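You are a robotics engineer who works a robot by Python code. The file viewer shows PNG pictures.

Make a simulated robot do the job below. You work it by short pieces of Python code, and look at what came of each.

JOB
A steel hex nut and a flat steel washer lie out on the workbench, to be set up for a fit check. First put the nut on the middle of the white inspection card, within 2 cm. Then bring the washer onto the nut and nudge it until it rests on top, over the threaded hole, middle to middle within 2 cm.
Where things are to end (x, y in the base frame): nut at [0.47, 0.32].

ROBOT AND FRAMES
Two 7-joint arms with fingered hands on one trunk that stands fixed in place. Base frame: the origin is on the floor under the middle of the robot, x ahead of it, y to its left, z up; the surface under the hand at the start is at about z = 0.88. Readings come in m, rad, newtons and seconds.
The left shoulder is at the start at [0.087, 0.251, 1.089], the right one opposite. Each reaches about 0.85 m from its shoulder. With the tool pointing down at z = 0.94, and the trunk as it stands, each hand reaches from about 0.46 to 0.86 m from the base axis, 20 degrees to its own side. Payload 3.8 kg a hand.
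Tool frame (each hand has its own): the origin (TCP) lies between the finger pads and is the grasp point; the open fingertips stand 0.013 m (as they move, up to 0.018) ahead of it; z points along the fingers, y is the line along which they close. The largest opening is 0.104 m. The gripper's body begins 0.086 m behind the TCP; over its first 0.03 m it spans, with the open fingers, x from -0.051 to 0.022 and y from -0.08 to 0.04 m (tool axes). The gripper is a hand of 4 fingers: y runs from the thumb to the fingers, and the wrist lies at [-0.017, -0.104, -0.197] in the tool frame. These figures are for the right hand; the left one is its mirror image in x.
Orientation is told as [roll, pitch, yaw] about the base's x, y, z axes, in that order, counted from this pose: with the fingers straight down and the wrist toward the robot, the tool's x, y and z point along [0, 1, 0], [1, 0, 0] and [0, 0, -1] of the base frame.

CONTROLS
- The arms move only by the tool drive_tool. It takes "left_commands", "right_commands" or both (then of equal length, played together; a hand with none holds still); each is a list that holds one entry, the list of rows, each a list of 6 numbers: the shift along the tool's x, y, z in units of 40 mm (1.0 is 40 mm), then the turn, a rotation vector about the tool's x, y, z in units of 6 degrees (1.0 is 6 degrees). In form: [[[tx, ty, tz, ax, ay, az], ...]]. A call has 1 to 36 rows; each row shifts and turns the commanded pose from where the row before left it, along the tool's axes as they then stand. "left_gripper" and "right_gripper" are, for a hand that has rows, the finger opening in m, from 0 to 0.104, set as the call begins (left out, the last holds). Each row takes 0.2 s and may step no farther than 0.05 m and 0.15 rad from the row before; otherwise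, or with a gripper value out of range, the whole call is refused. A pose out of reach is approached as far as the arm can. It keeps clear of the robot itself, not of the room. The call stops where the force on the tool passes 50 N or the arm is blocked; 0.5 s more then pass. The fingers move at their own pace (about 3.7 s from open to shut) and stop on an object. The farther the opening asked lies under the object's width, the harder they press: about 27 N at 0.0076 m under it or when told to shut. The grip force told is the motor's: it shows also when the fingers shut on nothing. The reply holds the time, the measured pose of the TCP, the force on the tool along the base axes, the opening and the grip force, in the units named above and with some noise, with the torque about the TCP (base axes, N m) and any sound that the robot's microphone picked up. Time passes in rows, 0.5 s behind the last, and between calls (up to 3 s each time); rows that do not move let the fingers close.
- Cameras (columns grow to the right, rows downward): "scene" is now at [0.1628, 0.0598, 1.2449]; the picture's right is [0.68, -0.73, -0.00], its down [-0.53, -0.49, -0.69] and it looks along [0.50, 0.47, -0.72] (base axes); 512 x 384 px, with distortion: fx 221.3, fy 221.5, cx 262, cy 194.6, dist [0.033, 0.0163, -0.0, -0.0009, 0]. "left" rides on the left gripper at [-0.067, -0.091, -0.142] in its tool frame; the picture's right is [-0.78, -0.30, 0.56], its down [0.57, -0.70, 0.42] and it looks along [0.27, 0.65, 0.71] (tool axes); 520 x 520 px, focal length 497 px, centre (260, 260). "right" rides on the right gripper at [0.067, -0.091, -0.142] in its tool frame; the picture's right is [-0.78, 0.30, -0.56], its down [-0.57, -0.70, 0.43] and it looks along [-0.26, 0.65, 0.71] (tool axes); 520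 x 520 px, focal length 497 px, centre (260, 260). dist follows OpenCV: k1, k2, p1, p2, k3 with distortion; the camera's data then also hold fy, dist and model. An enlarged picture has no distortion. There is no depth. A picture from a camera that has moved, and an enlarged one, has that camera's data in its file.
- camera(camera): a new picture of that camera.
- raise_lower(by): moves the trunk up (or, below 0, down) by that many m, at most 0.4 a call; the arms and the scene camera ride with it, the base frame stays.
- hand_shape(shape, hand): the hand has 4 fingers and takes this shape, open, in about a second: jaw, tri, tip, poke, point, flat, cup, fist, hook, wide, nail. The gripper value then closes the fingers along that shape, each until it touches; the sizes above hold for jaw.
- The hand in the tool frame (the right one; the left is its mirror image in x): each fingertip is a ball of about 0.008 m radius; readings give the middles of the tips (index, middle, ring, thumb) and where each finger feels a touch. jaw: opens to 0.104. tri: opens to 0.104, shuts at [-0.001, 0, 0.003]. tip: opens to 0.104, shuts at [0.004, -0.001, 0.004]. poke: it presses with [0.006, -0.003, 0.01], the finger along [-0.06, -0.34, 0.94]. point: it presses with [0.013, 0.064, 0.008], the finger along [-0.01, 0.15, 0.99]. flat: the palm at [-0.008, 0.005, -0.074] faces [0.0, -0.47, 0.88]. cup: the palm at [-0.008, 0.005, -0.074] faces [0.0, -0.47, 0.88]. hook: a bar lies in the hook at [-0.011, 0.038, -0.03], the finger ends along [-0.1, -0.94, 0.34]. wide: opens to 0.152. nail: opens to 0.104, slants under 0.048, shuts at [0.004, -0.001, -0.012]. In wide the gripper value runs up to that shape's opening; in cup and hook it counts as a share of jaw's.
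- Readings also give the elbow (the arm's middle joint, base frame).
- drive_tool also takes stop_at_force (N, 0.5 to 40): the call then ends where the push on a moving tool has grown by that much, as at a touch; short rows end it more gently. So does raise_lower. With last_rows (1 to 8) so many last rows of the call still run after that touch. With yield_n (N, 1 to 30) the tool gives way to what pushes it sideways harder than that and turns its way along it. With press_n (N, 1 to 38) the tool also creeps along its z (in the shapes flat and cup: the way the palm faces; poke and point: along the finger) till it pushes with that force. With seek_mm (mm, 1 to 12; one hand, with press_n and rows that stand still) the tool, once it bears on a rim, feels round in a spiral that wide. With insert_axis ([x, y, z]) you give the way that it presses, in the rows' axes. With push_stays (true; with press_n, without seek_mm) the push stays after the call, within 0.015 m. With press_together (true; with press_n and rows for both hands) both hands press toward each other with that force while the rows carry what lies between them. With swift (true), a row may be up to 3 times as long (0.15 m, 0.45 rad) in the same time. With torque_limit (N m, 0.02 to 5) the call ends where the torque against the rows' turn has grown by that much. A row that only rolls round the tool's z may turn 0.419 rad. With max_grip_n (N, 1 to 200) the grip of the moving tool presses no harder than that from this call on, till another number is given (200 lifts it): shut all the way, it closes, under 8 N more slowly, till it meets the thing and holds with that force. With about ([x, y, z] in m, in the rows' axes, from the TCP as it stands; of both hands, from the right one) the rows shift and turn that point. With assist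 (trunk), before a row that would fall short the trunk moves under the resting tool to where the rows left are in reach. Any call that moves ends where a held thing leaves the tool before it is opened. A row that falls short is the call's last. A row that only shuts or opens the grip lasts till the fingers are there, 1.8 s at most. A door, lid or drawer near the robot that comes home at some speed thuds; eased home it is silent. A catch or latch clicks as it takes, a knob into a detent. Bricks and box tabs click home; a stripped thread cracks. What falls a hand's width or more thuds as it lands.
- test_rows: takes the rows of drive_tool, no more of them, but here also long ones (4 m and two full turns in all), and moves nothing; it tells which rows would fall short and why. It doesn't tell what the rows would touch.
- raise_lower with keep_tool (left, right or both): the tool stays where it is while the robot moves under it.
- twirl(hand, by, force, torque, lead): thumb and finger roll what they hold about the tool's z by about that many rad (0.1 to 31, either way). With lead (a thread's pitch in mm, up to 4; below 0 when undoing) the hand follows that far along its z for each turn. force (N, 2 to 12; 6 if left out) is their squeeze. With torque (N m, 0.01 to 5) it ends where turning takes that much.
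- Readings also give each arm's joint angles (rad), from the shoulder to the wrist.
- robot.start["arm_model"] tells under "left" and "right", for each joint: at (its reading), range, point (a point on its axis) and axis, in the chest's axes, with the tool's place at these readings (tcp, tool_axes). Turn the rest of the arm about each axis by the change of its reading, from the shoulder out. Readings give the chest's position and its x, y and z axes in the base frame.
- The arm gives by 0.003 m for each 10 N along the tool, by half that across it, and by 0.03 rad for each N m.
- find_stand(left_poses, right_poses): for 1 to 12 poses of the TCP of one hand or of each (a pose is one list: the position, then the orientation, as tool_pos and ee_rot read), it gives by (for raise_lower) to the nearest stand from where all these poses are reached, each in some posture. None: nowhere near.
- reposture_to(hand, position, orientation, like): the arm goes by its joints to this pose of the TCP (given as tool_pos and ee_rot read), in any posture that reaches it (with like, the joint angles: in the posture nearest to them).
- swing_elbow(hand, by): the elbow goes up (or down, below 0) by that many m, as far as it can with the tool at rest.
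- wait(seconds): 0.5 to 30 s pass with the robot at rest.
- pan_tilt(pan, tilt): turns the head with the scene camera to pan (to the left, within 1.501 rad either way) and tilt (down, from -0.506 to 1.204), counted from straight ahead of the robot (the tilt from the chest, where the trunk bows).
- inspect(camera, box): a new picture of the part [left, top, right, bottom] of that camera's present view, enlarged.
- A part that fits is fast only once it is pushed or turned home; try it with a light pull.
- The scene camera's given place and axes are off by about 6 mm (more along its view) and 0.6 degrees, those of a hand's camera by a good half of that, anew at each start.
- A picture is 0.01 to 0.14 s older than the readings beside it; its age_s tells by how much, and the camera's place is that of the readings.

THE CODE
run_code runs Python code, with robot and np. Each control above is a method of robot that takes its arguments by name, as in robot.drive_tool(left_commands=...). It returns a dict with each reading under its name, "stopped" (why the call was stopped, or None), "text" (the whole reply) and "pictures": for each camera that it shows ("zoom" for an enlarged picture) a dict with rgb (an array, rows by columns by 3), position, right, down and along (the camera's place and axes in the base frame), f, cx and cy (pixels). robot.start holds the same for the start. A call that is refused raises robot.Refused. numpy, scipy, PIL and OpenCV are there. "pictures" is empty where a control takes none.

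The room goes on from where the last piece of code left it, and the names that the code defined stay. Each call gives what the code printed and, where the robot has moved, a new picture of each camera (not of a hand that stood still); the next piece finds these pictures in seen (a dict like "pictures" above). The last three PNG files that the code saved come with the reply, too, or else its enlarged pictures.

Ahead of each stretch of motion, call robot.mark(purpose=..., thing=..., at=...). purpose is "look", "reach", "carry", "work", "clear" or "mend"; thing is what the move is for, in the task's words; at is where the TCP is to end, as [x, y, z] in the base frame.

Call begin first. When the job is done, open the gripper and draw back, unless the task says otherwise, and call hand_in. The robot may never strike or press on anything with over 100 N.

Request:
begin()

```text
The code runs in /workdir/runs/start0.
time_s: 0.0
left_tool_pos: [0.3916, 0.4436, 1.0895]
left_ee_rot: [-0.001, 0.003, 0.0]
left_force: [-0.3, 0.3, -0.3]
left_wrist_torque: [0.0, 0.05, -0.01]
left_width: 0.1037
left_grasp_force: 0.1
left_shape: jaw
left_fingertips: [[-0.0122, 0.0592, 0.0026], [0.0109, 0.0596, 0.0037], [0.0345, 0.0596, 0.0005], [-0.0001, -0.0601, 0.0008]]
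left_joint angles: [0.25, 1.454, 0.784, 2.149, 1.599, -1.792, 0.504]
left_elbow: [0.1085, 0.5728, 1.0715]
right_tool_pos: [0.4518, 0.0761, 1.0809]
right_ee_rot: [0.0, 0.0, 0.001]
right_force: [-0.9, 0.7, -0.3]
right_wrist_torque: [0.02, 0.02, 0.02]
right_width: 0.1038
right_grasp_force: 0.1
right_shape: jaw
right_fingertips: [[0.012, 0.0587, 0.0033], [-0.0112, 0.0602, 0.0043], [-0.0351, 0.0589, 0.0002], [-0.0006, -0.0599, 0.0009]]
right_joint angles: [2.211, 0.051, -1.396, 1.754, -1.728, 1.765, -1.47]
right_elbow: [0.3737, -0.2394, 1.2388]
trunk travel left (down, up): [-0.243, 0.513]
chest position: [0.0707, 0.0006, 1.0926]
chest axes: [[0.9831, 0.0001, -0.1829], [-0.0004, 1.0, -0.0017], [0.1829, 0.0018, 0.9831]]
head pan, tilt: [0.75, 0.805]
at 0 s; pictures: scene, right, left
```

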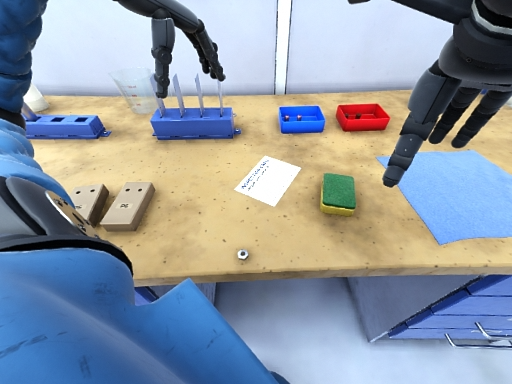

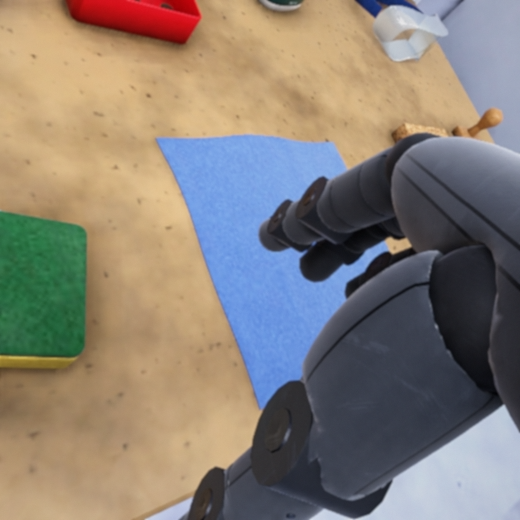

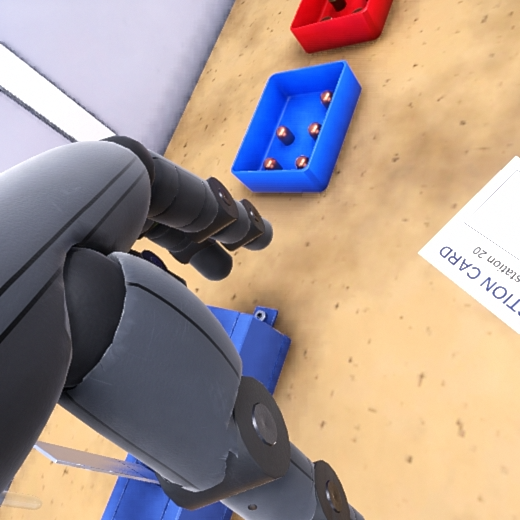

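```python
print(robot.start.keys())
for k,v in robot.start['pictures'].items():
    print(k,{a:(b if a!='rgb' else b.shape) for a,b in v.items()})
from PIL import Image
def sv(p,name): Image.fromarray(np.asarray(p['rgb']).astype(np.uint8)).save(name)
Z={}
for n,b in dict(nut=[213,232,273,277],mid=[0,80,256,272],rt=[256,80,512,272]).items():
    r=robot.inspect(camera='scene',box=b); p=r['pictures']['zoom']; Z[n]=p; sv(p,n+'.png'); print({a:(b if a!='rgb' else b.shape) for a,b in p.items()})
print(robot.start['arm_model'])
```

```text
dict_keys(['stopped', 'text', 'time_s', 'left_tool_pos', 'left_ee_rot', 'left_force', 'left_wrist_torque', 'left_width', 'left_grasp_force', 'left_shape', 'left_fingertips', 'left_joint angles', 'left_elbow', 'right_tool_pos', 'right_ee_rot', 'right_force', 'right_wrist_torque', 'right_width', 'right_grasp_force', 'right_shape', 'right_fingertips', 'right_joint angles', 'right_elbow', 'trunk travel left (down, up)', 'chest position', 'chest axes', 'head pan, tilt', 'pictures', 'arm_model'])
scene {'position': array([0.1628, 0.0598, 1.2449]), 'right': array([ 0.6829, -0.7305, -0.001 ]), 'down': array([-0.5291, -0.4936, -0.6902]), 'along': array([ 0.5037,  0.4719, -0.7236]), 'f': 221.3, 'cx': 262.0, 'cy': 194.6, 'fy': 221.5, 'dist': array([ 0.033 ,  0.0163, -0.    , -0.0009,  0.    ]), 'model': 'radial', 'age_s': 0.033, 'rgb': (384, 512, 3)}
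right {'position': array([0.3591, 0.1425, 1.2233]), 'right': array([ 0.2962, -0.7742,  0.5593]), 'down': array([-0.7011, -0.5738, -0.4232]), 'along': array([ 0.6486, -0.2669, -0.7127]), 'f': 497.2, 'cx': 260.0, 'cy': 260.0, 'age_s': 0.024, 'rgb': (520, 520, 3)}
left {'position': array([0.2996, 0.3763, 1.2312]), 'right': array([-0.2956, -0.7758, -0.5574]), 'down': array([-0.7014,  0.5724, -0.4247]), 'along': array([ 0.6485,  0.2654, -0.7134]), 'f': 497.2, 'cx': 260.0, 'cy': 260.0, 'age_s': 0.028, 'rgb': (520, 520, 3)}
{'position': array([0.1628, 0.0598, 1.2449]), 'right': array([ 0.6829, -0.7305, -0.001 ]), 'down': array([-0.5291, -0.4936, -0.6902]), 'along': array([ 0.5037,  0.4719, -0.7236]), 'f': 1893.2, 'cx': 417.8, 'cy': -317.8, 'age_s': 0.033, 'rgb': (384, 512, 3)}
{'position': array([0.1628, 0.0598, 1.2449]), 'right': array([ 0.6829, -0.7305, -0.001 ]), 'down': array([-0.5291, -0.4936, -0.6902]), 'along': array([ 0.5037,  0.4719, -0.7236]), 'f': 446.3, 'cx': 506.9, 'cy': 228.6, 'age_s': 0.033, 'rgb': (384, 512, 3)}
{'position': array([0.1628, 0.0598, 1.2449]), 'right': array([ 0.6829, -0.7305, -0.001 ]), 'down': array([-0.5291, -0.4936, -0.6902]), 'along': array([ 0.5037,  0.4719, -0.7236]), 'f': 446.3, 'cx': 23.3, 'cy': 228.6, 'age_s': 0.033, 'rgb': (384, 512, 3)}
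{'left': {'at': [0.24958, 1.45351, 0.784, 2.14815, 1.59802, -1.79333, 0.5051], 'range': [[-1.15192, 2.96706], [-0.40143, 2.56563], [-2.56563, 2.56563], [0.03491, 2.51327], [-2.86234, 2.86234], [-2.00713, 2.00713], [-3.00197, 3.00197]], 'point': [[0.0161, 0.1798, 0.0007], [0.0161, 0.2488, 0.0008], [0.0189, 0.3449, -0.01], [0.0406, 0.5714, -0.0098], [0.0887, 0.5522, 0.0753], [0.172, 0.4563, 0.2329], [0.2127, 0.4564, 0.1958]], 'axis': [[0.0003, -1.0, -0.0017], [0.9682, -0.0001, 0.2502], [-0.029, -0.9933, 0.1117], [0.8597, -0.0818, -0.5043], [-0.4116, 0.4739, -0.7784], [-0.3259, -0.8742, -0.3599], [-0.7393, -0.0016, 0.6733]], 'slides': [False, False, False, False, False, False, False], 'tcp': [0.311, 0.4399, 0.059], 'tool_axes': [[0.0001, 1.0, 0.0025], [0.9827, -0.0005, 0.1853], [0.1853, 0.0024, -0.9827]]}, 'right': {'at': [2.21133, 0.05061, -1.39557, 1.75388, -1.72875, 1.76453, -1.47044], 'range': [[-1.15192, 2.96706], [-0.40143, 2.56563], [-2.56563, 2.56563], [0.03491, 2.51327], [-2.86234, 2.86234], [-2.00713, 2.00713], [-3.00197, 3.00197]], 'point': [[0.0163, -0.1835, 0.0001], [0.0163, -0.2525, 0.0], [0.0935, -0.2575, 0.058], [0.2719, -0.24, 0.1983], [0.2748, -0.1433, 0.2223], [0.2325, 0.0543, 0.2342], [0.2731, 0.0544, 0.1972]], 'axis': [[0.0003, -1.0, -0.0017], [0.6003, 0.0015, -0.7998], [0.7988, -0.0514, 0.5995], [-0.5981, -0.1756, 0.7819], [-0.2093, 0.9761, 0.059], [-0.6699, -0.0992, -0.7358], [0.7393, 0.0021, -0.6733]], 'slides': [False, False, False, False, False, False, False], 'tcp': [0.3715, 0.0716, 0.0605], 'tool_axes': [[-0.0008, 1.0, 0.0023], [0.9827, 0.0004, 0.1852], [0.1852, 0.0024, -0.9827]]}}
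at 0 s; pictures: nut.png, mid.png, rt.png
```

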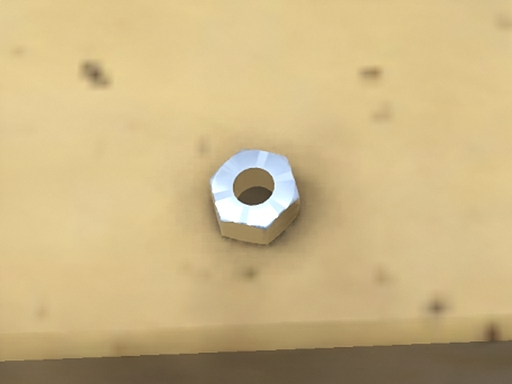

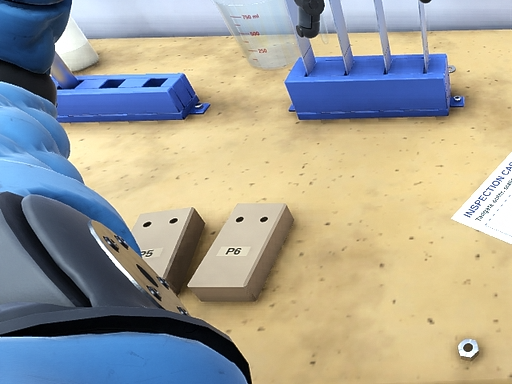

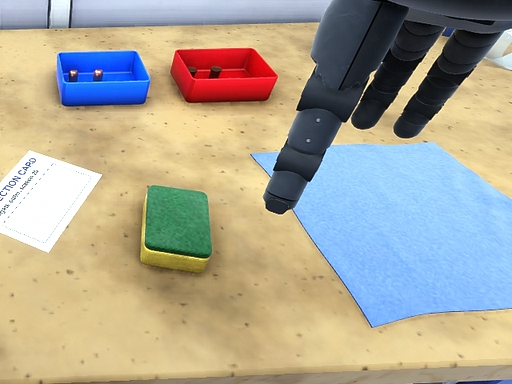

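```python
import cv2
def ray(p,u,v):
    if 'dist' in p and p['dist'] is not None:
        K=np.array([[p['f'],0,p['cx']],[0,p.get('fy',p['f']),p['cy']],[0,0,1]])
        x,y=cv2.undistortPoints(np.array([[[u,v]]],float),K,np.array(p['dist'],float))[0,0]
    else:
        x=(u-p['cx'])/p['f']; y=(v-p['cy'])/p['f']
    d=np.array(p['right'])*x+np.array(p['down'])*y+np.array(p['along'])
    return np.array(p['position']),d/np.linalg.norm(d)
def onz(p,u,v,z=0.88):
    o,d=ray(p,u,v); return o+d*(z-o[2])/d[2]
def proj(p,P):
    q=np.array(P)-np.array(p['position']); z=q@p['along']
    return np.array([p['cx']+p['f']*(q@p['right'])/z,p['cy']+p['f']*(q@p['down'])/z])
S=robot.start['pictures']['scene']
for n,uv in dict(nut=(243,255),card=(268,180),c1=(265,156),c2=(301,168),c3=(274,206),c4=(235,189),sponge=(338,205),e1=(135,279),e2=(500,267),b1=(50,96),b2=(400,91),P6=(125,215),rack=(195,138)).items(): print(n,onz(S,*uv).round(3))
for n,b in dict(a=[0,130,128,226],b=[384,70,512,166],c=[384,170,512,266]).items():
    r=robot.inspect(camera='scene',box=b); p=r['pictures']['zoom']; Z[n]=p; sv(p,n+'.png')
```

```text
nut [0.284 0.22  0.88 ]
card [0.463 0.321 0.88 ]
c1 [0.529 0.391 0.88 ]
c2 [0.554 0.289 0.88 ]
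c3 [0.41  0.255 0.88 ]
c4 [0.387 0.356 0.88 ]
sponge [0.507 0.156 0.88 ]
e1 [0.134 0.32  0.88 ]
e2 [ 0.566 -0.106  0.88 ]
b1 [0.253 1.201 0.88 ]
b2 [1.2   0.285 0.88 ]
P6 [0.181 0.465 0.88 ]
rack [0.451 0.604 0.88 ]
at 0 s; pictures: a.png, b.png, c.png
```

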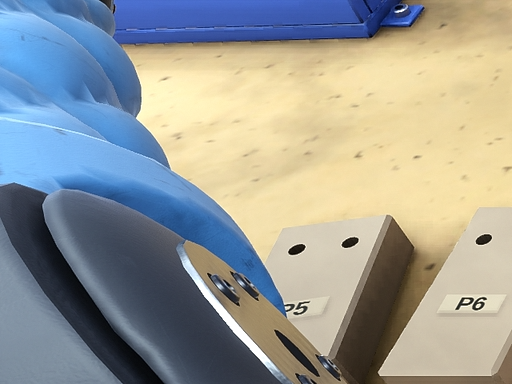

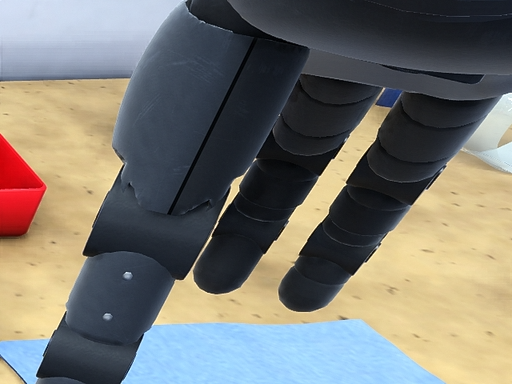

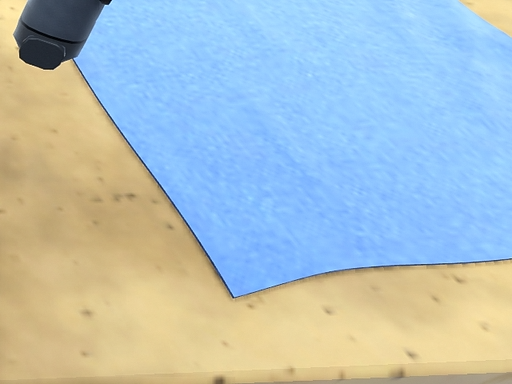

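```python
ims=[]
for b in [[128,85,256,181],[256,85,384,181],[128,181,256,277],[256,181,384,277]]:
    ims.append(robot.inspect(camera='scene',box=b)['pictures']['zoom']['rgb'])
Image.fromarray(np.vstack([np.hstack(ims[:2]),np.hstack(ims[2:])]).astype(np.uint8)).save('a.png')
for cam,n in (('left','b'),('right','c')):
    ims=[]
    for b in [[0,0,260,260],[260,0,520,260],[0,260,260,520],[260,260,520,520]]:
        ims.append(robot.inspect(camera=cam,box=b)['pictures']['zoom']['rgb'])
    Image.fromarray(np.vstack([np.hstack(ims[:2]),np.hstack(ims[2:])]).astype(np.uint8)).save(n+'.png')
```

```text
at 0 s; pictures: a.png, b.png, c.png
```

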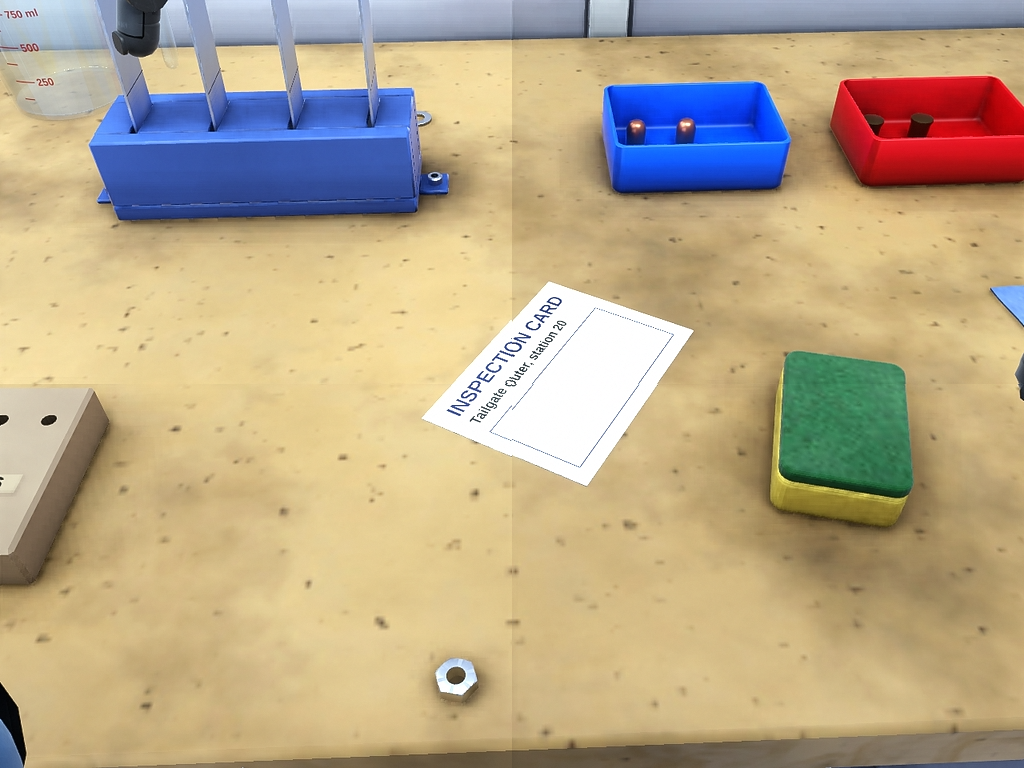

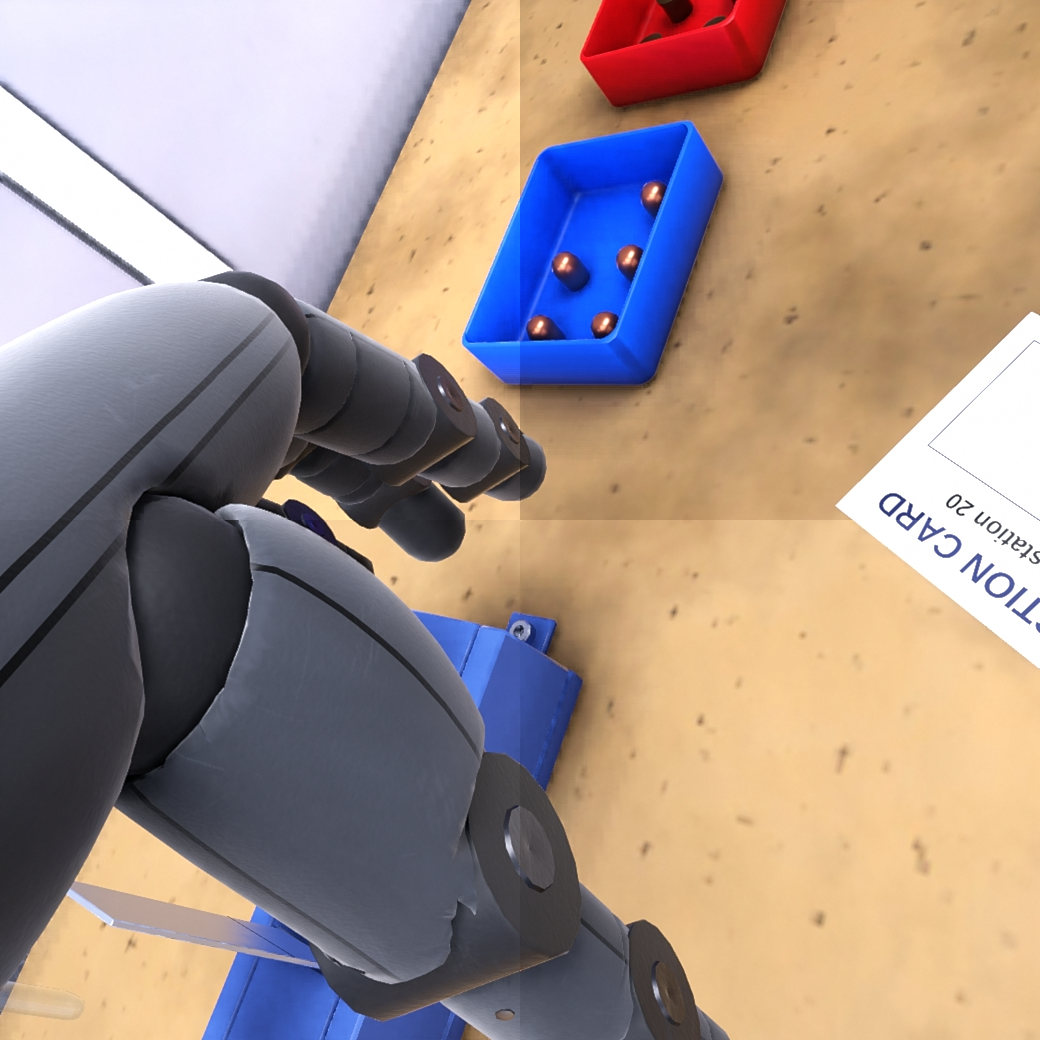

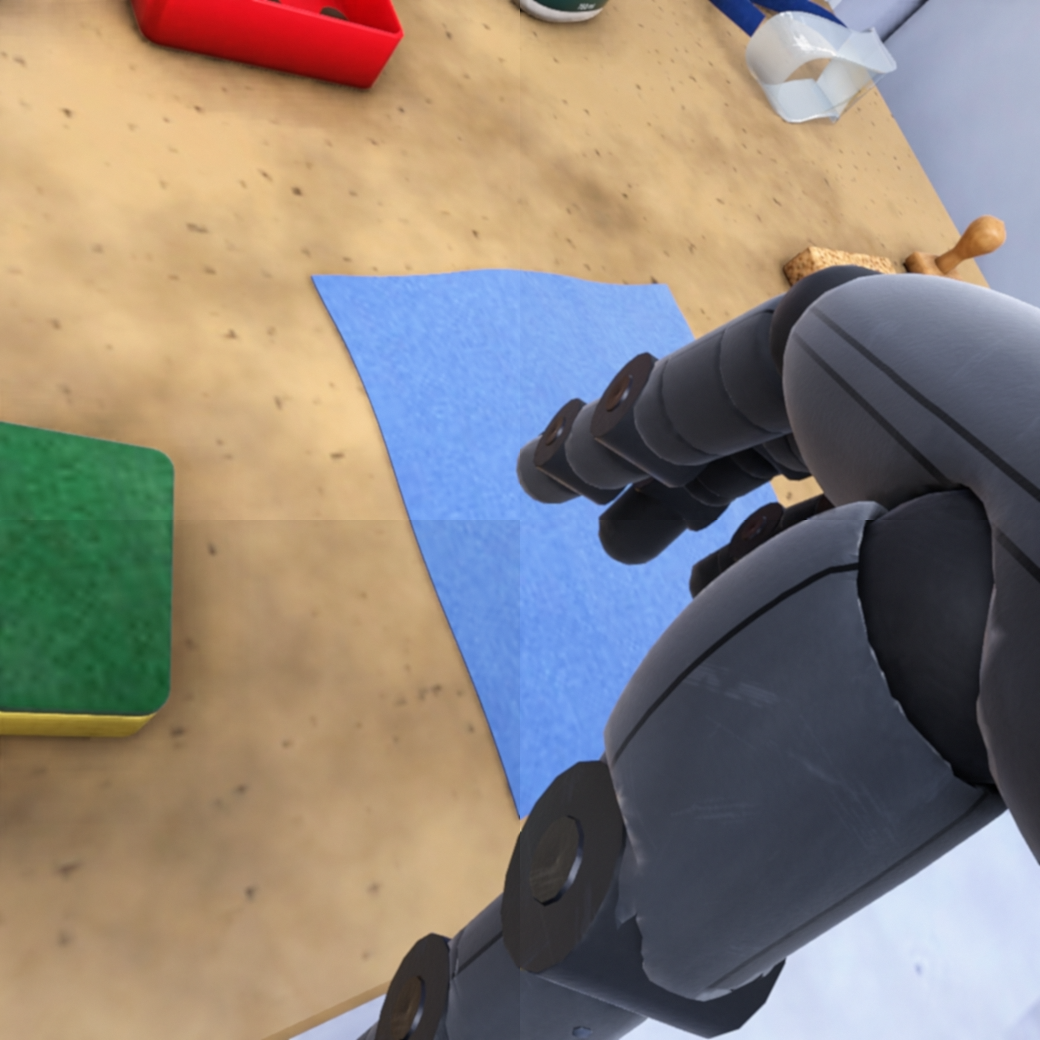

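```python
for n,b in dict(a=[214,100,254,130],b=[140,60,260,150]).items():
    r=robot.inspect(camera='scene',box=b); p=r['pictures']['zoom']; Z[n]=p; sv(p,n+'.png'); print({a:(b if a!='rgb' else b.shape) for a,b in p.items()})
print(onz(S,234,115))
```

```text
{'position': array([0.1628, 0.0598, 1.2449]), 'right': array([ 0.6829, -0.7305, -0.001 ]), 'down': array([-0.5291, -0.4936, -0.6902]), 'along': array([ 0.5037,  0.4719, -0.7236]), 'f': 2845.4, 'cx': 613.9, 'cy': 1208.9, 'age_s': 0.033, 'rgb': (384, 512, 3)}
{'position': array([0.1628, 0.0598, 1.2449]), 'right': array([ 0.6829, -0.7305, -0.001 ]), 'down': array([-0.5291, -0.4936, -0.6902]), 'along': array([ 0.5037,  0.4719, -0.7236]), 'f': 957.3, 'cx': 520.1, 'cy': 574.0, 'age_s': 0.033, 'rgb': (384, 512, 3)}
[0.62737906 0.62634178 0.88      ]
at 0 s; pictures: a.png, b.png
```

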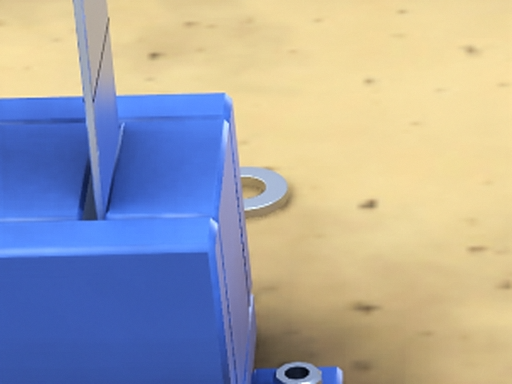

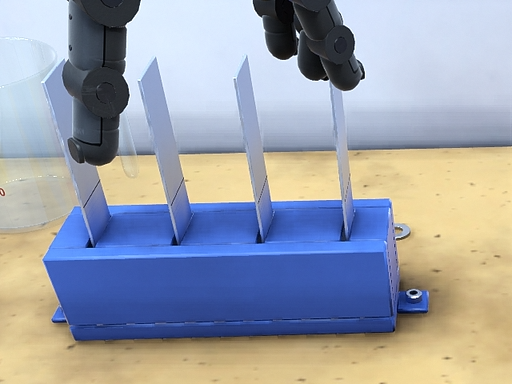

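```python
b=Z['b']
A=onz(b,73,338);B=onz(b,396,332);print('front bottom',A,B,np.linalg.norm(A-B))
def height(p,uv,xy):
    o,d=ray(p,*uv); t=((np.array(xy[:2])-o[:2])@d[:2])/(d[:2]@d[:2]); return o+t*d
T=height(b,(386,252),B);print('top',T)
h=T[2]
for uv in [(386,252),(391,200),(44,262),(78,208),(347,240),(352,210),(262,242),(272,210),(175,245),(92,246)]: print(uv,onz(b,*uv,z=h))
c3=onz(b,262,242,z=h); print('strip top',height(b,(234,80),c3), height(b,(247,55),onz(b,272,210,z=h)))
a=Z['a']
for uv in [(288,189),(247,167),(247,211),(266,187),(248,176),(248,198)]: print(uv,onz(a,*uv,z=0.882))
n=Z['nut']
for uv in [(254,186),(241,151),(286,156),(299,194),(268,227),(219,221),(210,181)]: print(uv,onz(n,*uv,z=0.888))
for uv in [(268,245),(222,238)]: print(uv,onz(n,*uv,z=0.88))
L=robot.start['pictures']['left']
print('card corner by left',onz(L,418,253),onz(L,516,156))
print('rack bolt',onz(L,260,315,0.885),onz(b,413,292,0.885))
def tri(rs):
    M=np.zeros((3,3));v=np.zeros(3)
    for o,d in rs:
        P=np.eye(3)-np.outer(d,d);M+=P;v+=P@o
    x=np.linalg.solve(M,v); return x,[np.linalg.norm(np.cross(x-o,d)) for o,d in rs]
Z['card']=robot.inspect(camera='scene',box=[225,148,311,212])['pictures']['zoom'];sv(Z['card'],'a.png')
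Z['nut2']=robot.inspect(camera='scene',box=[227,243,259,267])['pictures']['zoom'];sv(Z['nut2'],'b.png')
```

```text
front bottom [0.37078974 0.67662861 0.88      ] [0.52765594 0.51934029 0.88      ] 0.2221409871924032
top [0.52699709 0.51986185 0.93956126]
(386, 252) [0.52699709 0.51986185 0.93956126]
(391, 200) [0.57881752 0.57333651 0.93956126]
(44, 262) [0.36906114 0.67033442 0.93956126]
(78, 208) [0.42249946 0.72330708 0.93956126]
(347, 240) [0.52015117 0.55089176 0.93956126]
(352, 210) [0.55025927 0.58164692 0.93956126]
(262, 242) [0.48019875 0.5897904  0.93956126]
(272, 210) [0.5125225  0.62218381 0.93956126]
(175, 245) [0.4388149  0.62826585 0.93956126]
(92, 246) [0.40096043 0.66693874 0.93956126]
strip top [0.48296506 0.58811398 1.03963462] [0.51519006 0.62050733 1.03838549]
(288, 189) [0.63168437 0.61814206 0.882     ]
(247, 167) [0.63258204 0.6355454  0.882     ]
(247, 211) [0.61599937 0.61702734 0.882     ]
(266, 187) [0.62842519 0.6232951  0.882     ]
(248, 176) [0.62931306 0.63149219 0.882     ]
(248, 198) [0.62100354 0.62221734 0.882     ]
(254, 186) [0.28232616 0.21864198 0.888     ]
(241, 151) [0.28606426 0.22655213 0.888     ]
(286, 156) [0.29171759 0.21877516 0.888     ]
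(299, 194) [0.28742857 0.2105019  0.888     ]
(268, 227) [0.27790746 0.20983796 0.888     ]
(219, 221) [0.27197769 0.21814109 0.888     ]
(210, 181) [0.27686399 0.22617266 0.888     ]
(268, 245) [0.27767946 0.21027321 0.88      ]
(222, 238) [0.27223216 0.21840425 0.88      ]
card corner by left [0.52370359 0.38059114 0.88      ] [0.54733579 0.27852683 0.88      ]
rack bolt [0.55953522 0.52596512 0.885     ] [0.56628247 0.54345141 0.885     ]
at 0 s; pictures: a.png, b.png
```

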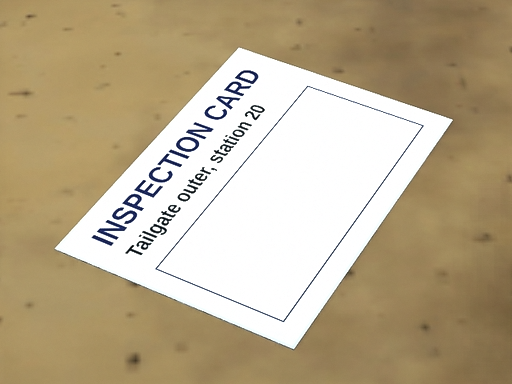

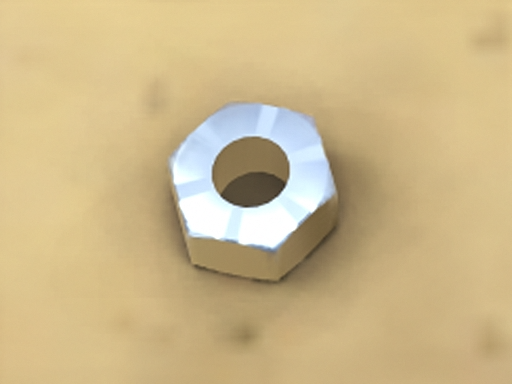

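```python
c=Z['card']; Rr=robot.start['pictures']['right']
C=[onz(c,*uv) for uv in [(239,47),(453,119),(294,349),(55,249)]]
print(np.round(C,4),np.mean(C,0),[np.linalg.norm(C[i]-C[i-1]) for i in range(4)])
print(tri([ray(c,239,47),ray(L,418,253)]))
print(tri([ray(c,453,119),ray(L,516,156)]))
print(tri([ray(b,413,292),ray(L,260,315)]))
print(tri([ray(Z['rt'],250,154),ray(Rr,156,138)]),onz(Z['rt'],250,154),onz(Rr,156,138))
print(tri([ray(Z['rt'],372,327),ray(Rr,260,410)]),onz(Z['rt'],372,327),onz(Rr,260,410))
for nm,P in dict(nut=[0.282,0.218,0.895],card=[0.47,0.32,0.90],washer=[0.62,0.615,0.895]).items():
    for yaw in range(-90,181,30):
        out=[]
        for h in ('left','right'):
            try:
                r=robot.find_stand(**{h+'_poses':[P+[0,0,np.radians(yaw)]]}); out.append({k:v for k,v in r.items() if k in('by',)} or r['text'])
            except robot.Refused as e: out.append(str(e))
        print(nm,yaw,out)
```

```text
[[0.5301 0.3918 0.88  ]
 [0.5551 0.2894 0.88  ]
 [0.4094 0.254  0.88  ]
 [0.3846 0.3559 0.88  ]] [0.46979095 0.32278219 0.88      ] [np.float64(0.1499325007570709), np.float64(0.10546865607219767), np.float64(0.14994515629497693), np.float64(0.10484302201334424)]
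(array([0.51642762, 0.38020357, 0.8926735 ]), [np.float64(0.0007237207789921624), np.float64(0.0007237207789921091)])
(array([0.53997948, 0.28141856, 0.89246636]), [np.float64(0.0012347443462566593), np.float64(0.0012347443462566035)])
(array([0.54494123, 0.51767898, 0.90421052]), [np.float64(0.00014543876090737166), np.float64(0.00014543876090718656)])
(array([0.68939741, 0.1602806 , 0.90524257]), [np.float64(0.0025946919393653877), np.float64(0.002594691939365502)]) [0.72568308 0.16970388 0.88      ] [0.71792648 0.15944922 0.88      ]
(array([ 0.52433631, -0.02312997,  0.90272278]), [np.float64(0.0021755566312670603), np.float64(0.0021755566312668733)]) [ 0.54603612 -0.02665383  0.88      ] [ 0.53765298 -0.03724742  0.88      ]
nut -90 [{'by': 0.1}, {'by': None}]
nut -60 [{'by': 0.2}, {'by': None}]
nut -30 [{'by': 0.2}, {'by': None}]
nut 0 [{'by': 0.3}, {'by': None}]
nut 30 [{'by': 0.2}, {'by': 0.0}]
nut 60 [{'by': 0.2}, {'by': 0.0}]
nut 90 [{'by': 0.1}, {'by': 0.0}]
nut 120 [{'by': 0.0}, {'by': 0.0}]
nut 150 [{'by': 0.0}, {'by': -0.1}]
nut 180 [{'by': 0.0}, {'by': None}]
card -90 [{'by': 0.0}, {'by': None}]
card -60 [{'by': 0.0}, {'by': None}]
card -30 [{'by': 0.0}, {'by': None}]
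card 0 [{'by': 0.0}, {'by': None}]
card 30 [{'by': 0.0}, {'by': None}]
card 60 [{'by': 0.0}, {'by': None}]
card 90 [{'by': 0.0}, {'by': None}]
card 120 [{'by': 0.0}, {'by': None}]
card 150 [{'by': 0.0}, {'by': None}]
card 180 [{'by': 0.0}, {'by': None}]
washer -90 [{'by': None}, {'by': None}]
washer -60 [{'by': None}, {'by': None}]
washer -30 [{'by': None}, {'by': None}]
washer 0 [{'by': -0.1}, {'by': None}]
washer 30 [{'by': -0.1}, {'by': None}]
washer 60 [{'by': -0.2}, {'by': None}]
washer 90 [{'by': -0.2}, {'by': None}]
washer 120 [{'by': -0.2}, {'by': None}]
washer 150 [{'by': None}, {'by': None}]
washer 180 [{'by': None}, {'by': None}]
at 0 s; pictures: scene
```

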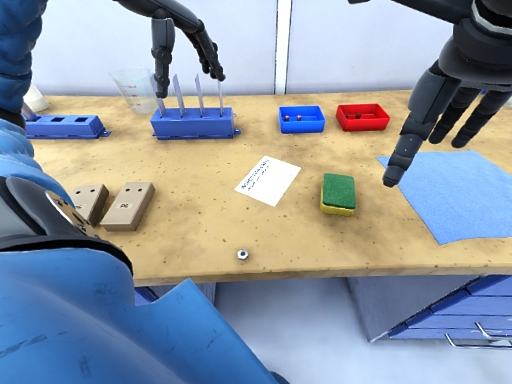

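```python
from scipy.spatial.transform import Rotation as Ro, Slerp
R0=np.array([[0,1,0],[1,0,0],[0,0,-1]],float).T
def Rof(rpy): return Ro.from_euler('xyz',rpy).as_matrix()@R0
def Ry(yawdeg,roll=0,pitch=0): return Rof(np.radians([roll,pitch,yawdeg]))
def rows_from(poses):
    rows=[]
    for (p0,Ra),(p1,Rb) in zip(poses[:-1],poses[1:]):
        t=Ra.T@(np.array(p1)-np.array(p0))/0.04
        w=Ro.from_matrix(Ra.T@Rb).as_rotvec()/np.radians(6)
        rows.append([float(x) for x in np.r_[t,w]])
    return rows
state=dict(robot.start)
def cur(h='left'): return np.array(state[h+'_tool_pos'],float),Rof(state[h+'_ee_rot'])
def lin(a,b,n):
    s=Slerp([0,1],Ro.from_matrix([a[1],b[1]]))
    return [(np.array(a[0])+(np.array(b[0])-np.array(a[0]))*t,s(t).as_matrix()) for t in np.linspace(0,1,n+1)]
def chain(ps,n=8):
    out=[ps[0]]
    for a_,b_ in zip(ps[:-1],ps[1:]): out+=lin(a_,b_,n)[1:]
    return out
for yaw in (-147,-87,-27,33,93,153):
    ps=chain([cur(),([0.36,0.3,1.0],Ry(yaw*0.7)),([0.282,0.218,0.94],Ry(yaw)),([0.282,0.218,0.885],Ry(yaw))])
    r=robot.test_rows(left_commands=[rows_from(ps)]); print('nut',yaw,r['text'])
for yaw in (75,90,100,110):
    ps=chain([cur(),([0.62,0.42,1.05],Ry(yaw)),([0.622,0.622,1.0],Ry(yaw)),([0.622,0.622,0.885],Ry(yaw))])
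    r=robot.test_rows(left_commands=[rows_from(ps)]); print('washer',yaw,r['text'])
print(r.keys())
```

```text
nut -147 every row is in reach
left fingertips at the last pose, as now bent (base frame): [[0.225, 0.195, 0.883], [0.237, 0.175, 0.882], [0.25, 0.155, 0.886], [0.332, 0.25, 0.885]]
nut -87 left hand would fall short: row 14, 15, 16, 18, 20, 24 (row 14: joint 4 at its end (1 is at the shoulder); short by 0.016 m and 0.052 rad; the last pose is in reach with the trunk moved by 0.1 m; with assist the robot looks for a place from which the rows are in reach)
left fingertips at the last pose, as now bent (base frame): [[0.272, 0.158, 0.883], [0.295, 0.158, 0.882], [0.319, 0.159, 0.886], [0.278, 0.277, 0.885]]
nut -27 left hand would fall short: row 7, 8, 9, 10, 11, 12, 13, 14, 15, 16, 18, 20, 22, 24 (row 7: joint 4 at its end (1 is at the shoulder); short by 0.009 m and 0.017 rad; the last pose is in reach with the trunk moved by 0.2 m; with assist the robot looks for a place from which the rows are in reach)
left fingertips at the last pose, as now bent (base frame): [[0.328, 0.18, 0.883], [0.34, 0.2, 0.882], [0.351, 0.221, 0.886], [0.228, 0.244, 0.885]]
nut 33 left hand would fall short: row 5, 6, 7, 8, 9, 10, 11, 12, 13, 14, 15, 16, 17, 18, 19, 20, 21, 22, 24 (row 5: joint 4 at its end (1 is at the shoulder); short by 0.005 m and 0.017 rad; the last pose is in reach with the trunk moved by 0.2 m; with assist the robot looks for a place from which the rows are in reach)
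left fingertips at the last pose, as now bent (base frame): [[0.337, 0.239, 0.883], [0.326, 0.259, 0.882], [0.313, 0.279, 0.886], [0.231, 0.184, 0.885]]
nut 93 left hand would fall short: row 5, 6, 7, 8, 9, 10, 11, 12, 13, 14, 15, 16, 17, 18, 19, 20, 21, 22, 24 (row 5: joint 4 at its end (1 is at the shoulder); short by 0.009 m and 0.052 rad; the last pose is in reach with the trunk moved by 0.05 m; with assist the robot looks for a place from which the rows are in reach)
left fingertips at the last pose, as now bent (base frame): [[0.29, 0.277, 0.883], [0.267, 0.277, 0.882], [0.243, 0.275, 0.886], [0.284, 0.157, 0.885]]
nut 153 left hand would fall short: row 9, 10, 11, 12, 13, 14, 15, 16, 17, 18, 19, 20, 21, 22, 23, 24 (row 9: joint 2, 7 at its end (1 is at the shoulder); short by 0.008 m and 0.052 rad; another posture of the arm reaches the last pose; with assist the robot looks for a place from which the rows are in reach)
left fingertips at the last pose, as now bent (base frame): [[0.234, 0.255, 0.883], [0.223, 0.235, 0.882], [0.212, 0.213, 0.886], [0.335, 0.19, 0.885]]
washer 75 every row is in reach
left fingertips at the last pose, as now bent (base frame): [[0.649, 0.675, 0.884], [0.627, 0.682, 0.883], [0.603, 0.688, 0.887], [0.606, 0.563, 0.886]]
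washer 90 every row is in reach
left fingertips at the last pose, as now bent (base frame): [[0.633, 0.68, 0.884], [0.61, 0.681, 0.883], [0.586, 0.681, 0.887], [0.621, 0.561, 0.886]]
washer 100 every row is in reach
left fingertips at the last pose, as now bent (base frame): [[0.623, 0.681, 0.884], [0.6, 0.678, 0.883], [0.576, 0.674, 0.887], [0.631, 0.562, 0.886]]
washer 110 left hand would fall short: row 8 (row 8: joint 2, 6 at its end (1 is at the shoulder); short by 0.008 m and 0.07 rad; another posture of the arm reaches the last pose; with assist the robot looks for a place from which the rows are in reach)
left fingertips at the last pose, as now bent (base frame): [[0.613, 0.68, 0.884], [0.591, 0.674, 0.883], [0.568, 0.665, 0.887], [0.642, 0.565, 0.886]]
dict_keys(['stopped', 'text', 'left hand would fall short', 'left fingertips at the last pose, as now bent (base frame)', 'pictures'])
at 0 s; pictures: scene
```

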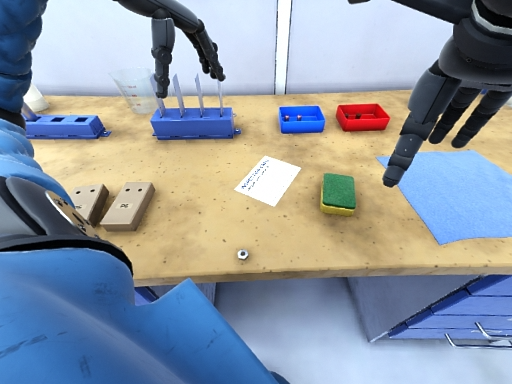

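```python
from scipy.optimize import least_squares
AM=robot.start['arm_model']['left']
q0=np.array(AM['at']);PT=np.array(AM['point']);AX=np.array(AM['axis']);RG=np.array(AM['range'])
def fk(q,st=None):
    st=st or state
    Rc=np.array(st['chest axes']).T; pc=np.array(st['chest position'])
    R=np.eye(3);t=np.zeros(3);pts=[]
    for i in range(7):
        pts.append(R@PT[i]+t)
        Ri=Ro.from_rotvec(AX[i]/np.linalg.norm(AX[i])*(q[i]-q0[i])).as_matrix()
        t=R@(PT[i]-Ri@PT[i])+t;R=R@Ri
    return pc+Rc@(R@np.array(AM['tcp'])+t),Rc@R@np.array(AM['tool_axes']).T,np.array([pc+Rc@x for x in pts])
print(fk(q0))
def ik(p,R,qs,ez=None):
    def f(q):
        a,b_,pts=fk(q)
        r=[(a-p)*10,Ro.from_matrix(b_.T@R).as_rotvec()*2,(q-qs)*0.01]
        if ez is not None: r.append([(pts[3][2]-ez)*1])
        return np.concatenate(r)
    s=least_squares(f,np.clip(qs,RG[:,0]+1e-3,RG[:,1]-1e-3),bounds=(RG[:,0],RG[:,1]))
    return s.x,np.linalg.norm(s.fun[:6])
for yaw in (-147,-100):
    ps=chain([cur(),([0.36,0.3,1.0],Ry(yaw*0.7)),([0.282,0.218,0.94],Ry(yaw)),([0.282,0.218,0.885],Ry(yaw)),([0.282,0.218,0.94],Ry(yaw)),([0.47,0.32,0.93],Ry(-45)),([0.47,0.32,0.885],Ry(-45)),([0.47,0.32,0.95],Ry(-45)),([0.62,0.42,1.0],Ry(70)),([0.63,0.55,1.0],Ry(95)),([0.622,0.622,0.96],Ry(95)),([0.622,0.622,0.885],Ry(95))],3)
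    q=q0.copy()
    for p,R in ps:
        q,e=ik(np.array(p),R,q); print(np.round(p,3),q.round(2),round(e,3),fk(q)[2][3].round(3))
    print(robot.test_rows(left_commands=[rows_from(ps)])['text'])
```

```text
(array([0.38705924, 0.4406373 , 1.09297317]), array([[ 1.55560000e-04,  9.99983940e-01,  2.43164000e-03],
       [ 1.00000451e+00, -6.81900000e-05,  6.49670000e-04],
       [ 7.39460000e-04,  2.43345000e-03, -9.99987820e-01]]), array([[0.08658402, 0.18040287, 1.09003782],
       [0.08657471, 0.24940305, 1.09001883],
       [0.08731363, 0.34548389, 1.07872586],
       [0.10859288, 0.57198642, 1.0745685 ],
       [0.17145246, 0.55294441, 1.14946546],
       [0.28220809, 0.45733642, 1.28932948],
       [0.31543463, 0.45737371, 1.24541227]]))
[0.392 0.444 1.09 ] [ 0.24  1.45  0.77  2.13  1.59 -1.78  0.49] 0.0 [0.109 0.572 1.074]
[0.381 0.396 1.06 ] [ 0.26  1.38  0.68  2.14  1.84 -1.66  0.01] 0.0 [0.113 0.57  1.051]
[0.371 0.348 1.03 ] [ 0.19  1.52  0.51  2.11  2.16 -1.49 -0.54] 0.0 [0.112 0.572 1.088]
[0.36 0.3  1.  ] [-0.21  1.83  0.6   2.09  2.48 -1.36 -1.19] 0.0 [0.147 0.556 1.173]
[0.334 0.273 0.98 ] [-0.31  1.91  0.64  2.18  2.52 -1.33 -1.37] 0.0 [0.166 0.547 1.189]
[0.308 0.245 0.96 ] [-0.42  2.02  0.7   2.27  2.54 -1.29 -1.53] 0.0 [0.195 0.531 1.207]
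[0.282 0.218 0.94 ] [-0.54  2.16  0.77  2.34  2.55 -1.23 -1.67] 0.0 [0.232 0.506 1.223]
[0.282 0.218 0.922] [-0.58  2.17  0.75  2.35  2.5  -1.19 -1.68] 0.0 [0.238 0.505 1.218]
[0.282 0.218 0.903] [-0.62  2.17  0.72  2.36  2.46 -1.15 -1.69] 0.0 [0.245 0.504 1.212]
[0.282 0.218 0.885] [-0.67  2.19  0.7   2.36  2.41 -1.1  -1.7 ] 0.0 [0.253 0.502 1.206]
[0.282 0.218 0.903] [-0.62  2.17  0.72  2.36  2.46 -1.15 -1.69] 0.0 [0.245 0.504 1.212]
[0.282 0.218 0.922] [-0.58  2.17  0.75  2.35  2.5  -1.19 -1.68] 0.0 [0.238 0.505 1.218]
[0.282 0.218 0.94 ] [-0.54  2.16  0.77  2.34  2.55 -1.23 -1.66] 0.0 [0.232 0.506 1.223]
[0.345 0.252 0.937] [-0.43  1.96  0.62  2.22  2.45 -1.14 -1.34] 0.0 [0.186 0.541 1.189]
[0.407 0.286 0.933] [-0.31  1.85  0.49  2.14  2.26 -0.96 -0.88] 0.0 [0.157 0.556 1.167]
[0.47 0.32 0.93] [-0.19  1.9   0.3   2.1   1.96 -0.71 -0.25] 0.0 [0.154 0.551 1.186]
[0.47  0.32  0.915] [-0.22  1.9   0.29  2.11  1.93 -0.67 -0.25] 0.0 [0.157 0.551 1.183]
[0.47 0.32 0.9 ] [-0.26  1.91  0.28  2.11  1.9  -0.63 -0.25] 0.0 [0.161 0.551 1.181]
[0.47  0.32  0.885] [-0.3   1.91  0.27  2.11  1.88 -0.59 -0.25] 0.0 [0.165 0.551 1.179]
[0.47  0.32  0.907] [-0.24  1.9   0.29  2.11  1.91 -0.65 -0.25] 0.0 [0.159 0.551 1.182]
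[0.47  0.32  0.928] [-0.19  1.9   0.3   2.1   1.95 -0.71 -0.25] 0.0 [0.154 0.551 1.186]
[0.47 0.32 0.95] [-0.15  1.91  0.33  2.09  1.99 -0.77 -0.25] 0.0 [0.15  0.551 1.19 ]
[0.52  0.353 0.967] [-0.16  2.07  0.32  2.08  1.52 -0.76  0.74] 0.0 [0.167 0.528 1.233]
[0.57  0.387 0.983] [-0.31  2.36  0.37  1.91  1.46 -0.96  1.46] 0.0 [0.221 0.469 1.286]
[0.62 0.42 1.  ] [-0.56  2.57  0.5   1.47  1.67 -1.31  1.8 ] 0.0 [0.294 0.413 1.277]
[0.623 0.463 1.   ] [-0.6   2.55  0.47  1.34  1.7  -1.36  1.8 ] 0.0 [0.3   0.417 1.266]
[0.627 0.507 1.   ] [-0.67  2.55  0.46  1.17  1.73 -1.4   1.78] 0.0 [0.31  0.419 1.251]
[0.63 0.55 1.  ] [-0.77  2.56  0.46  0.94  1.77 -1.46  1.73] 0.0 [0.327 0.416 1.229]
[0.627 0.574 0.987] [-0.8   2.53  0.45  0.9   1.76 -1.42  1.69] 0.0 [0.326 0.425 1.219]
[0.625 0.598 0.973] [-0.84  2.5   0.44  0.85  1.76 -1.38  1.65] 0.0 [0.327 0.432 1.207]
[0.622 0.622 0.96 ] [-0.88  2.48  0.45  0.79  1.76 -1.34  1.6 ] 0.0 [0.328 0.438 1.194]
[0.622 0.622 0.935] [-0.92  2.47  0.44  0.81  1.75 -1.31  1.64] 0.0 [0.33  0.441 1.184]
[0.622 0.622 0.91 ] [-0.96  2.46  0.44  0.82  1.75 -1.27  1.68] 0.0 [0.333 0.442 1.174]
[0.622 0.622 0.885] [-1.    2.46  0.44  0.83  1.75 -1.23  1.71] 0.0 [0.336 0.442 1.162]
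every row is in reach
left fingertips at the last pose, as now bent (base frame): [[0.628, 0.681, 0.885], [0.605, 0.68, 0.884], [0.581, 0.678, 0.888], [0.627, 0.561, 0.887]]
[0.392 0.444 1.09 ] [ 0.24  1.45  0.77  2.13  1.59 -1.78  0.49] 0.0 [0.109 0.572 1.074]
[0.381 0.396 1.06 ] [ 0.25  1.38  0.72  2.2   1.75 -1.68  0.22] 0.0 [0.112 0.57  1.049]
[0.371 0.348 1.03 ] [ 0.25  1.38  0.59  2.25  1.91 -1.55 -0.08] 0.0 [0.114 0.569 1.046]
[0.36 0.3  1.  ] [ 0.14  1.56  0.45  2.27  2.12 -1.31 -0.47] 0.0 [0.114 0.572 1.097]
[0.334 0.273 0.98 ] [ 0.09  1.59  0.42  2.36  2.18 -1.24 -0.59] 0.0 [0.115 0.571 1.106]
[0.308 0.245 0.96 ] [-0.    1.69  0.41  2.45  2.23 -1.12 -0.74] 0.0 [0.122 0.568 1.133]
[0.282 0.218 0.94 ] [-0.18  1.83  0.48  2.51  2.3  -0.99 -0.9 ] 0.031 [0.145 0.558 1.169]
[0.282 0.218 0.922] [-0.24  1.83  0.46  2.51  2.25 -0.95 -0.92] 0.05 [0.15  0.558 1.166]
[0.282 0.218 0.903] [-0.31  1.83  0.45  2.51  2.2  -0.9  -0.94] 0.06 [0.155 0.558 1.162]
[0.282 0.218 0.885] [-0.38  1.84  0.43  2.51  2.14 -0.86 -0.95] 0.059 [0.161 0.557 1.157]
[0.282 0.218 0.903] [-0.34  1.82  0.48  2.51  2.19 -0.92 -0.93] 0.06 [0.155 0.559 1.157]
[0.282 0.218 0.922] [-0.3   1.8   0.53  2.51  2.23 -0.97 -0.9 ] 0.05 [0.15  0.56  1.157]
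[0.282 0.218 0.94 ] [-0.26  1.79  0.57  2.51  2.27 -1.02 -0.87] 0.031 [0.146 0.56  1.158]
[0.345 0.252 0.937] [-0.23  1.7   0.53  2.39  2.11 -1.02 -0.66] 0.0 [0.133 0.567 1.132]
[0.407 0.286 0.933] [-0.24  1.72  0.49  2.25  1.99 -0.94 -0.46] 0.0 [0.136 0.566 1.137]
[0.47 0.32 0.93] [-0.29  1.83  0.46  2.1   1.88 -0.8  -0.21] 0.0 [0.153 0.558 1.162]
[0.47  0.32  0.915] [-0.32  1.83  0.45  2.11  1.85 -0.76 -0.21] 0.0 [0.155 0.558 1.159]
[0.47 0.32 0.9 ] [-0.36  1.83  0.43  2.11  1.83 -0.72 -0.21] 0.0 [0.158 0.558 1.157]
[0.47  0.32  0.885] [-0.4   1.83  0.42  2.11  1.8  -0.67 -0.21] 0.0 [0.161 0.558 1.155]
[0.47  0.32  0.907] [-0.34  1.83  0.44  2.11  1.84 -0.74 -0.21] 0.0 [0.157 0.558 1.158]
[0.47  0.32  0.928] [-0.3   1.83  0.46  2.1   1.88 -0.79 -0.21] 0.0 [0.153 0.558 1.161]
[0.47 0.32 0.95] [-0.26  1.83  0.49  2.09  1.92 -0.85 -0.21] 0.0 [0.151 0.557 1.166]
[0.52  0.353 0.967] [-0.26  1.96  0.49  2.08  1.47 -0.88  0.73] 0.0 [0.168 0.542 1.202]
[0.57  0.387 0.983] [-0.38  2.25  0.52  1.91  1.39 -1.08  1.44] 0.0 [0.222 0.491 1.257]
[0.62 0.42 1.  ] [-0.58  2.53  0.56  1.47  1.63 -1.36  1.81] 0.0 [0.294 0.421 1.27 ]
[0.623 0.463 1.   ] [-0.62  2.52  0.53  1.34  1.65 -1.4   1.8 ] 0.0 [0.3   0.425 1.259]
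[0.627 0.507 1.   ] [-0.69  2.52  0.52  1.17  1.68 -1.44  1.78] 0.0 [0.31  0.425 1.246]
[0.63 0.55 1.  ] [-0.78  2.54  0.52  0.94  1.72 -1.48  1.73] 0.0 [0.326 0.421 1.225]
[0.627 0.574 0.987] [-0.81  2.51  0.51  0.9   1.71 -1.44  1.7 ] 0.0 [0.325 0.429 1.215]
[0.625 0.598 0.973] [-0.85  2.48  0.5   0.85  1.71 -1.41  1.66] 0.0 [0.325 0.436 1.203]
[0.622 0.622 0.96 ] [-0.9   2.46  0.51  0.79  1.71 -1.37  1.61] 0.0 [0.327 0.442 1.19 ]
[0.622 0.622 0.935] [-0.93  2.45  0.5   0.81  1.7  -1.33  1.64] 0.0 [0.328 0.444 1.181]
[0.622 0.622 0.91 ] [-0.97  2.44  0.5   0.82  1.7  -1.29  1.68] 0.0 [0.331 0.446 1.171]
[0.622 0.622 0.885] [-1.02  2.44  0.5   0.83  1.7  -1.25  1.71] 0.0 [0.334 0.446 1.159]
left hand would fall short: row 6, 7, 8, 9, 10, 11, 12 (row 6: joint 4 at its end (1 is at the shoulder); short by 0.012 m and 0.035 rad; another posture of the arm reaches the last pose; with assist the robot looks for a place from which the rows are in reach)
left fingertips at the last pose, as now bent (base frame): [[0.628, 0.681, 0.885], [0.605, 0.68, 0.884], [0.581, 0.678, 0.888], [0.626, 0.561, 0.887]]
at 0 s; pictures: scene
```

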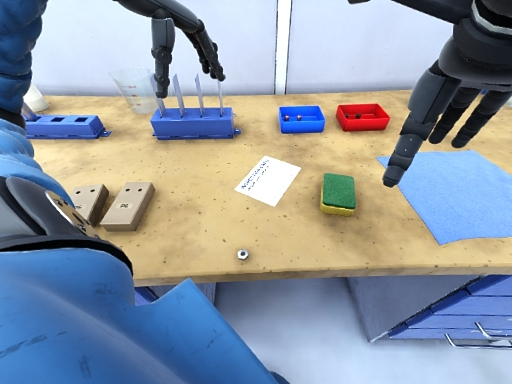

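```python
from scipy.interpolate import CubicSpline, PchipInterpolator
def upd(r,show=True):
    state.update({k:v for k,v in r.items() if k not in('pictures',)})
    if show: print('\n'.join(l for l in r['text'].split('\n') if not l.startswith('right')))
    return r
def ease(n,f=0.25):
    t=(np.arange(n)+0.5)/n; v=np.minimum(1,np.minimum(t,1-t)/f); v=np.sin(v*np.pi/2); s=np.r_[0,np.cumsum(v)]; return s/s[-1]
def path(way,n=None,vmax=0.03,wmax=0.13):
    # way: [x,y,z,yaw_deg] after the present pose
    p,R=cur(); rpy=np.degrees(state['left_ee_rot'])
    W=np.array([list(p)+[rpy[2],rpy[0],rpy[1]]]+[list(w)+[0]*(6-len(w)) for w in way],float)
    d=np.maximum(np.linalg.norm(np.diff(W[:,:3],axis=0),axis=1)/vmax,np.abs(np.radians(np.diff(W[:,3])))/wmax)+1e-6
    u=np.r_[0,np.cumsum(d)];u/=u[-1]; f=PchipInterpolator(u,W)
    for m in ([n] if n else range(2,80)):
        X=f(ease(m)); ps=[(x[:3],Ry(x[3],x[4],x[5])) for x in X]; rows=np.array(rows_from(ps))
        if n or (np.linalg.norm(rows[:,:3],axis=1).max()*0.04<=vmax and np.linalg.norm(rows[:,3:],axis=1).max()*np.radians(6)<=wmax): break
    return rows.tolist(),ps
views=[dict(cam='left',pic=L,pos=np.array(robot.start['left_tool_pos']),rot=np.array(robot.start['left_ee_rot']),tips=np.array(robot.start['left_fingertips']))]
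nut=np.array([0.2815,0.2170])
off=Ry(-147)@np.array([-0.004,-0.001,0])
tgt=[nut[0]-off[0],nut[1]-off[1],0.925]
robot.mark(purpose='reach',thing='steel hex nut',at=[tgt[0],tgt[1],0.88])
upd(robot.hand_shape(shape='nail',hand='left'))
rows,ps=path([[0.36,0.31,1.02,-90],tgt+[-147]],wmax=0.14)
t=robot.test_rows(left_commands=[rows]);print(len(rows),t['text'])
if 'every row' in t['text']:
    upd(robot.drive_tool(left_commands=[rows],left_gripper=0.029))
```

```text
time_s: 0.9
left_tool_pos: [0.3916, 0.4432, 1.09]
left_ee_rot: [-0.001, 0.003, 0.0]
left_force: [-1.0, 0.6, 0.8]
left_wrist_torque: [0.01, 0.02, 0.03]
left_width: 0.0981
left_grasp_force: 0.1
left_shape: nail
left_fingertips: [[-0.0117, 0.058, 0.003], [0.011, -0.003, -0.0424], [0.0298, -0.0089, -0.0494], [-0.0001, -0.0601, 0.0008]]
left_joint angles: [0.25, 1.456, 0.784, 2.147, 1.6, -1.794, 0.506]
left_elbow: [0.1085, 0.5728, 1.0715]
trunk travel left (down, up): [-0.243, 0.513]
chest position: [0.0707, 0.0006, 1.0926]
chest axes: [[0.9831, -0.0004, -0.1828], [0.0, 1.0, -0.0017], [0.1828, 0.0017, 0.9831]]
head pan, tilt: [0.75, 0.805]
23 every row is in reach
left fingertips at the last pose, as now bent (base frame): [[0.227, 0.191, 0.922], [0.291, 0.205, 0.968], [0.305, 0.192, 0.975], [0.332, 0.246, 0.925]]
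time_s: 6.6
left_tool_pos: [0.2819, 0.2135, 0.925]
left_ee_rot: [-0.003, 0.001, -2.564]
left_force: [0.2, 0.7, 0.1]
left_wrist_torque: [-0.02, -0.02, -0.02]
left_width: 0.0299
left_grasp_force: 0.1
left_shape: nail
left_fingertips: [[-0.0087, 0.0209, -0.0124], [0.0107, -0.0027, -0.0448], [0.0295, -0.007, -0.0536], [-0.0016, -0.0231, -0.0136]]
left_joint angles: [-0.517, 2.218, 0.7, 2.367, 2.553, -1.148, -1.695]
left_elbow: [0.2398, 0.4944, 1.235]
left joints allow a turn about the tool's z of: [1.571, -0.698]
trunk travel left (down, up): [-0.243, 0.513]
chest position: [0.0708, 0.0012, 1.0924]
chest axes: [[0.9831, -0.0002, -0.1832], [0.0, 1.0, -0.0011], [0.1832, 0.0011, 0.9831]]
head pan, tilt: [0.75, 0.805]
at 7 s; pictures: scene, left
```

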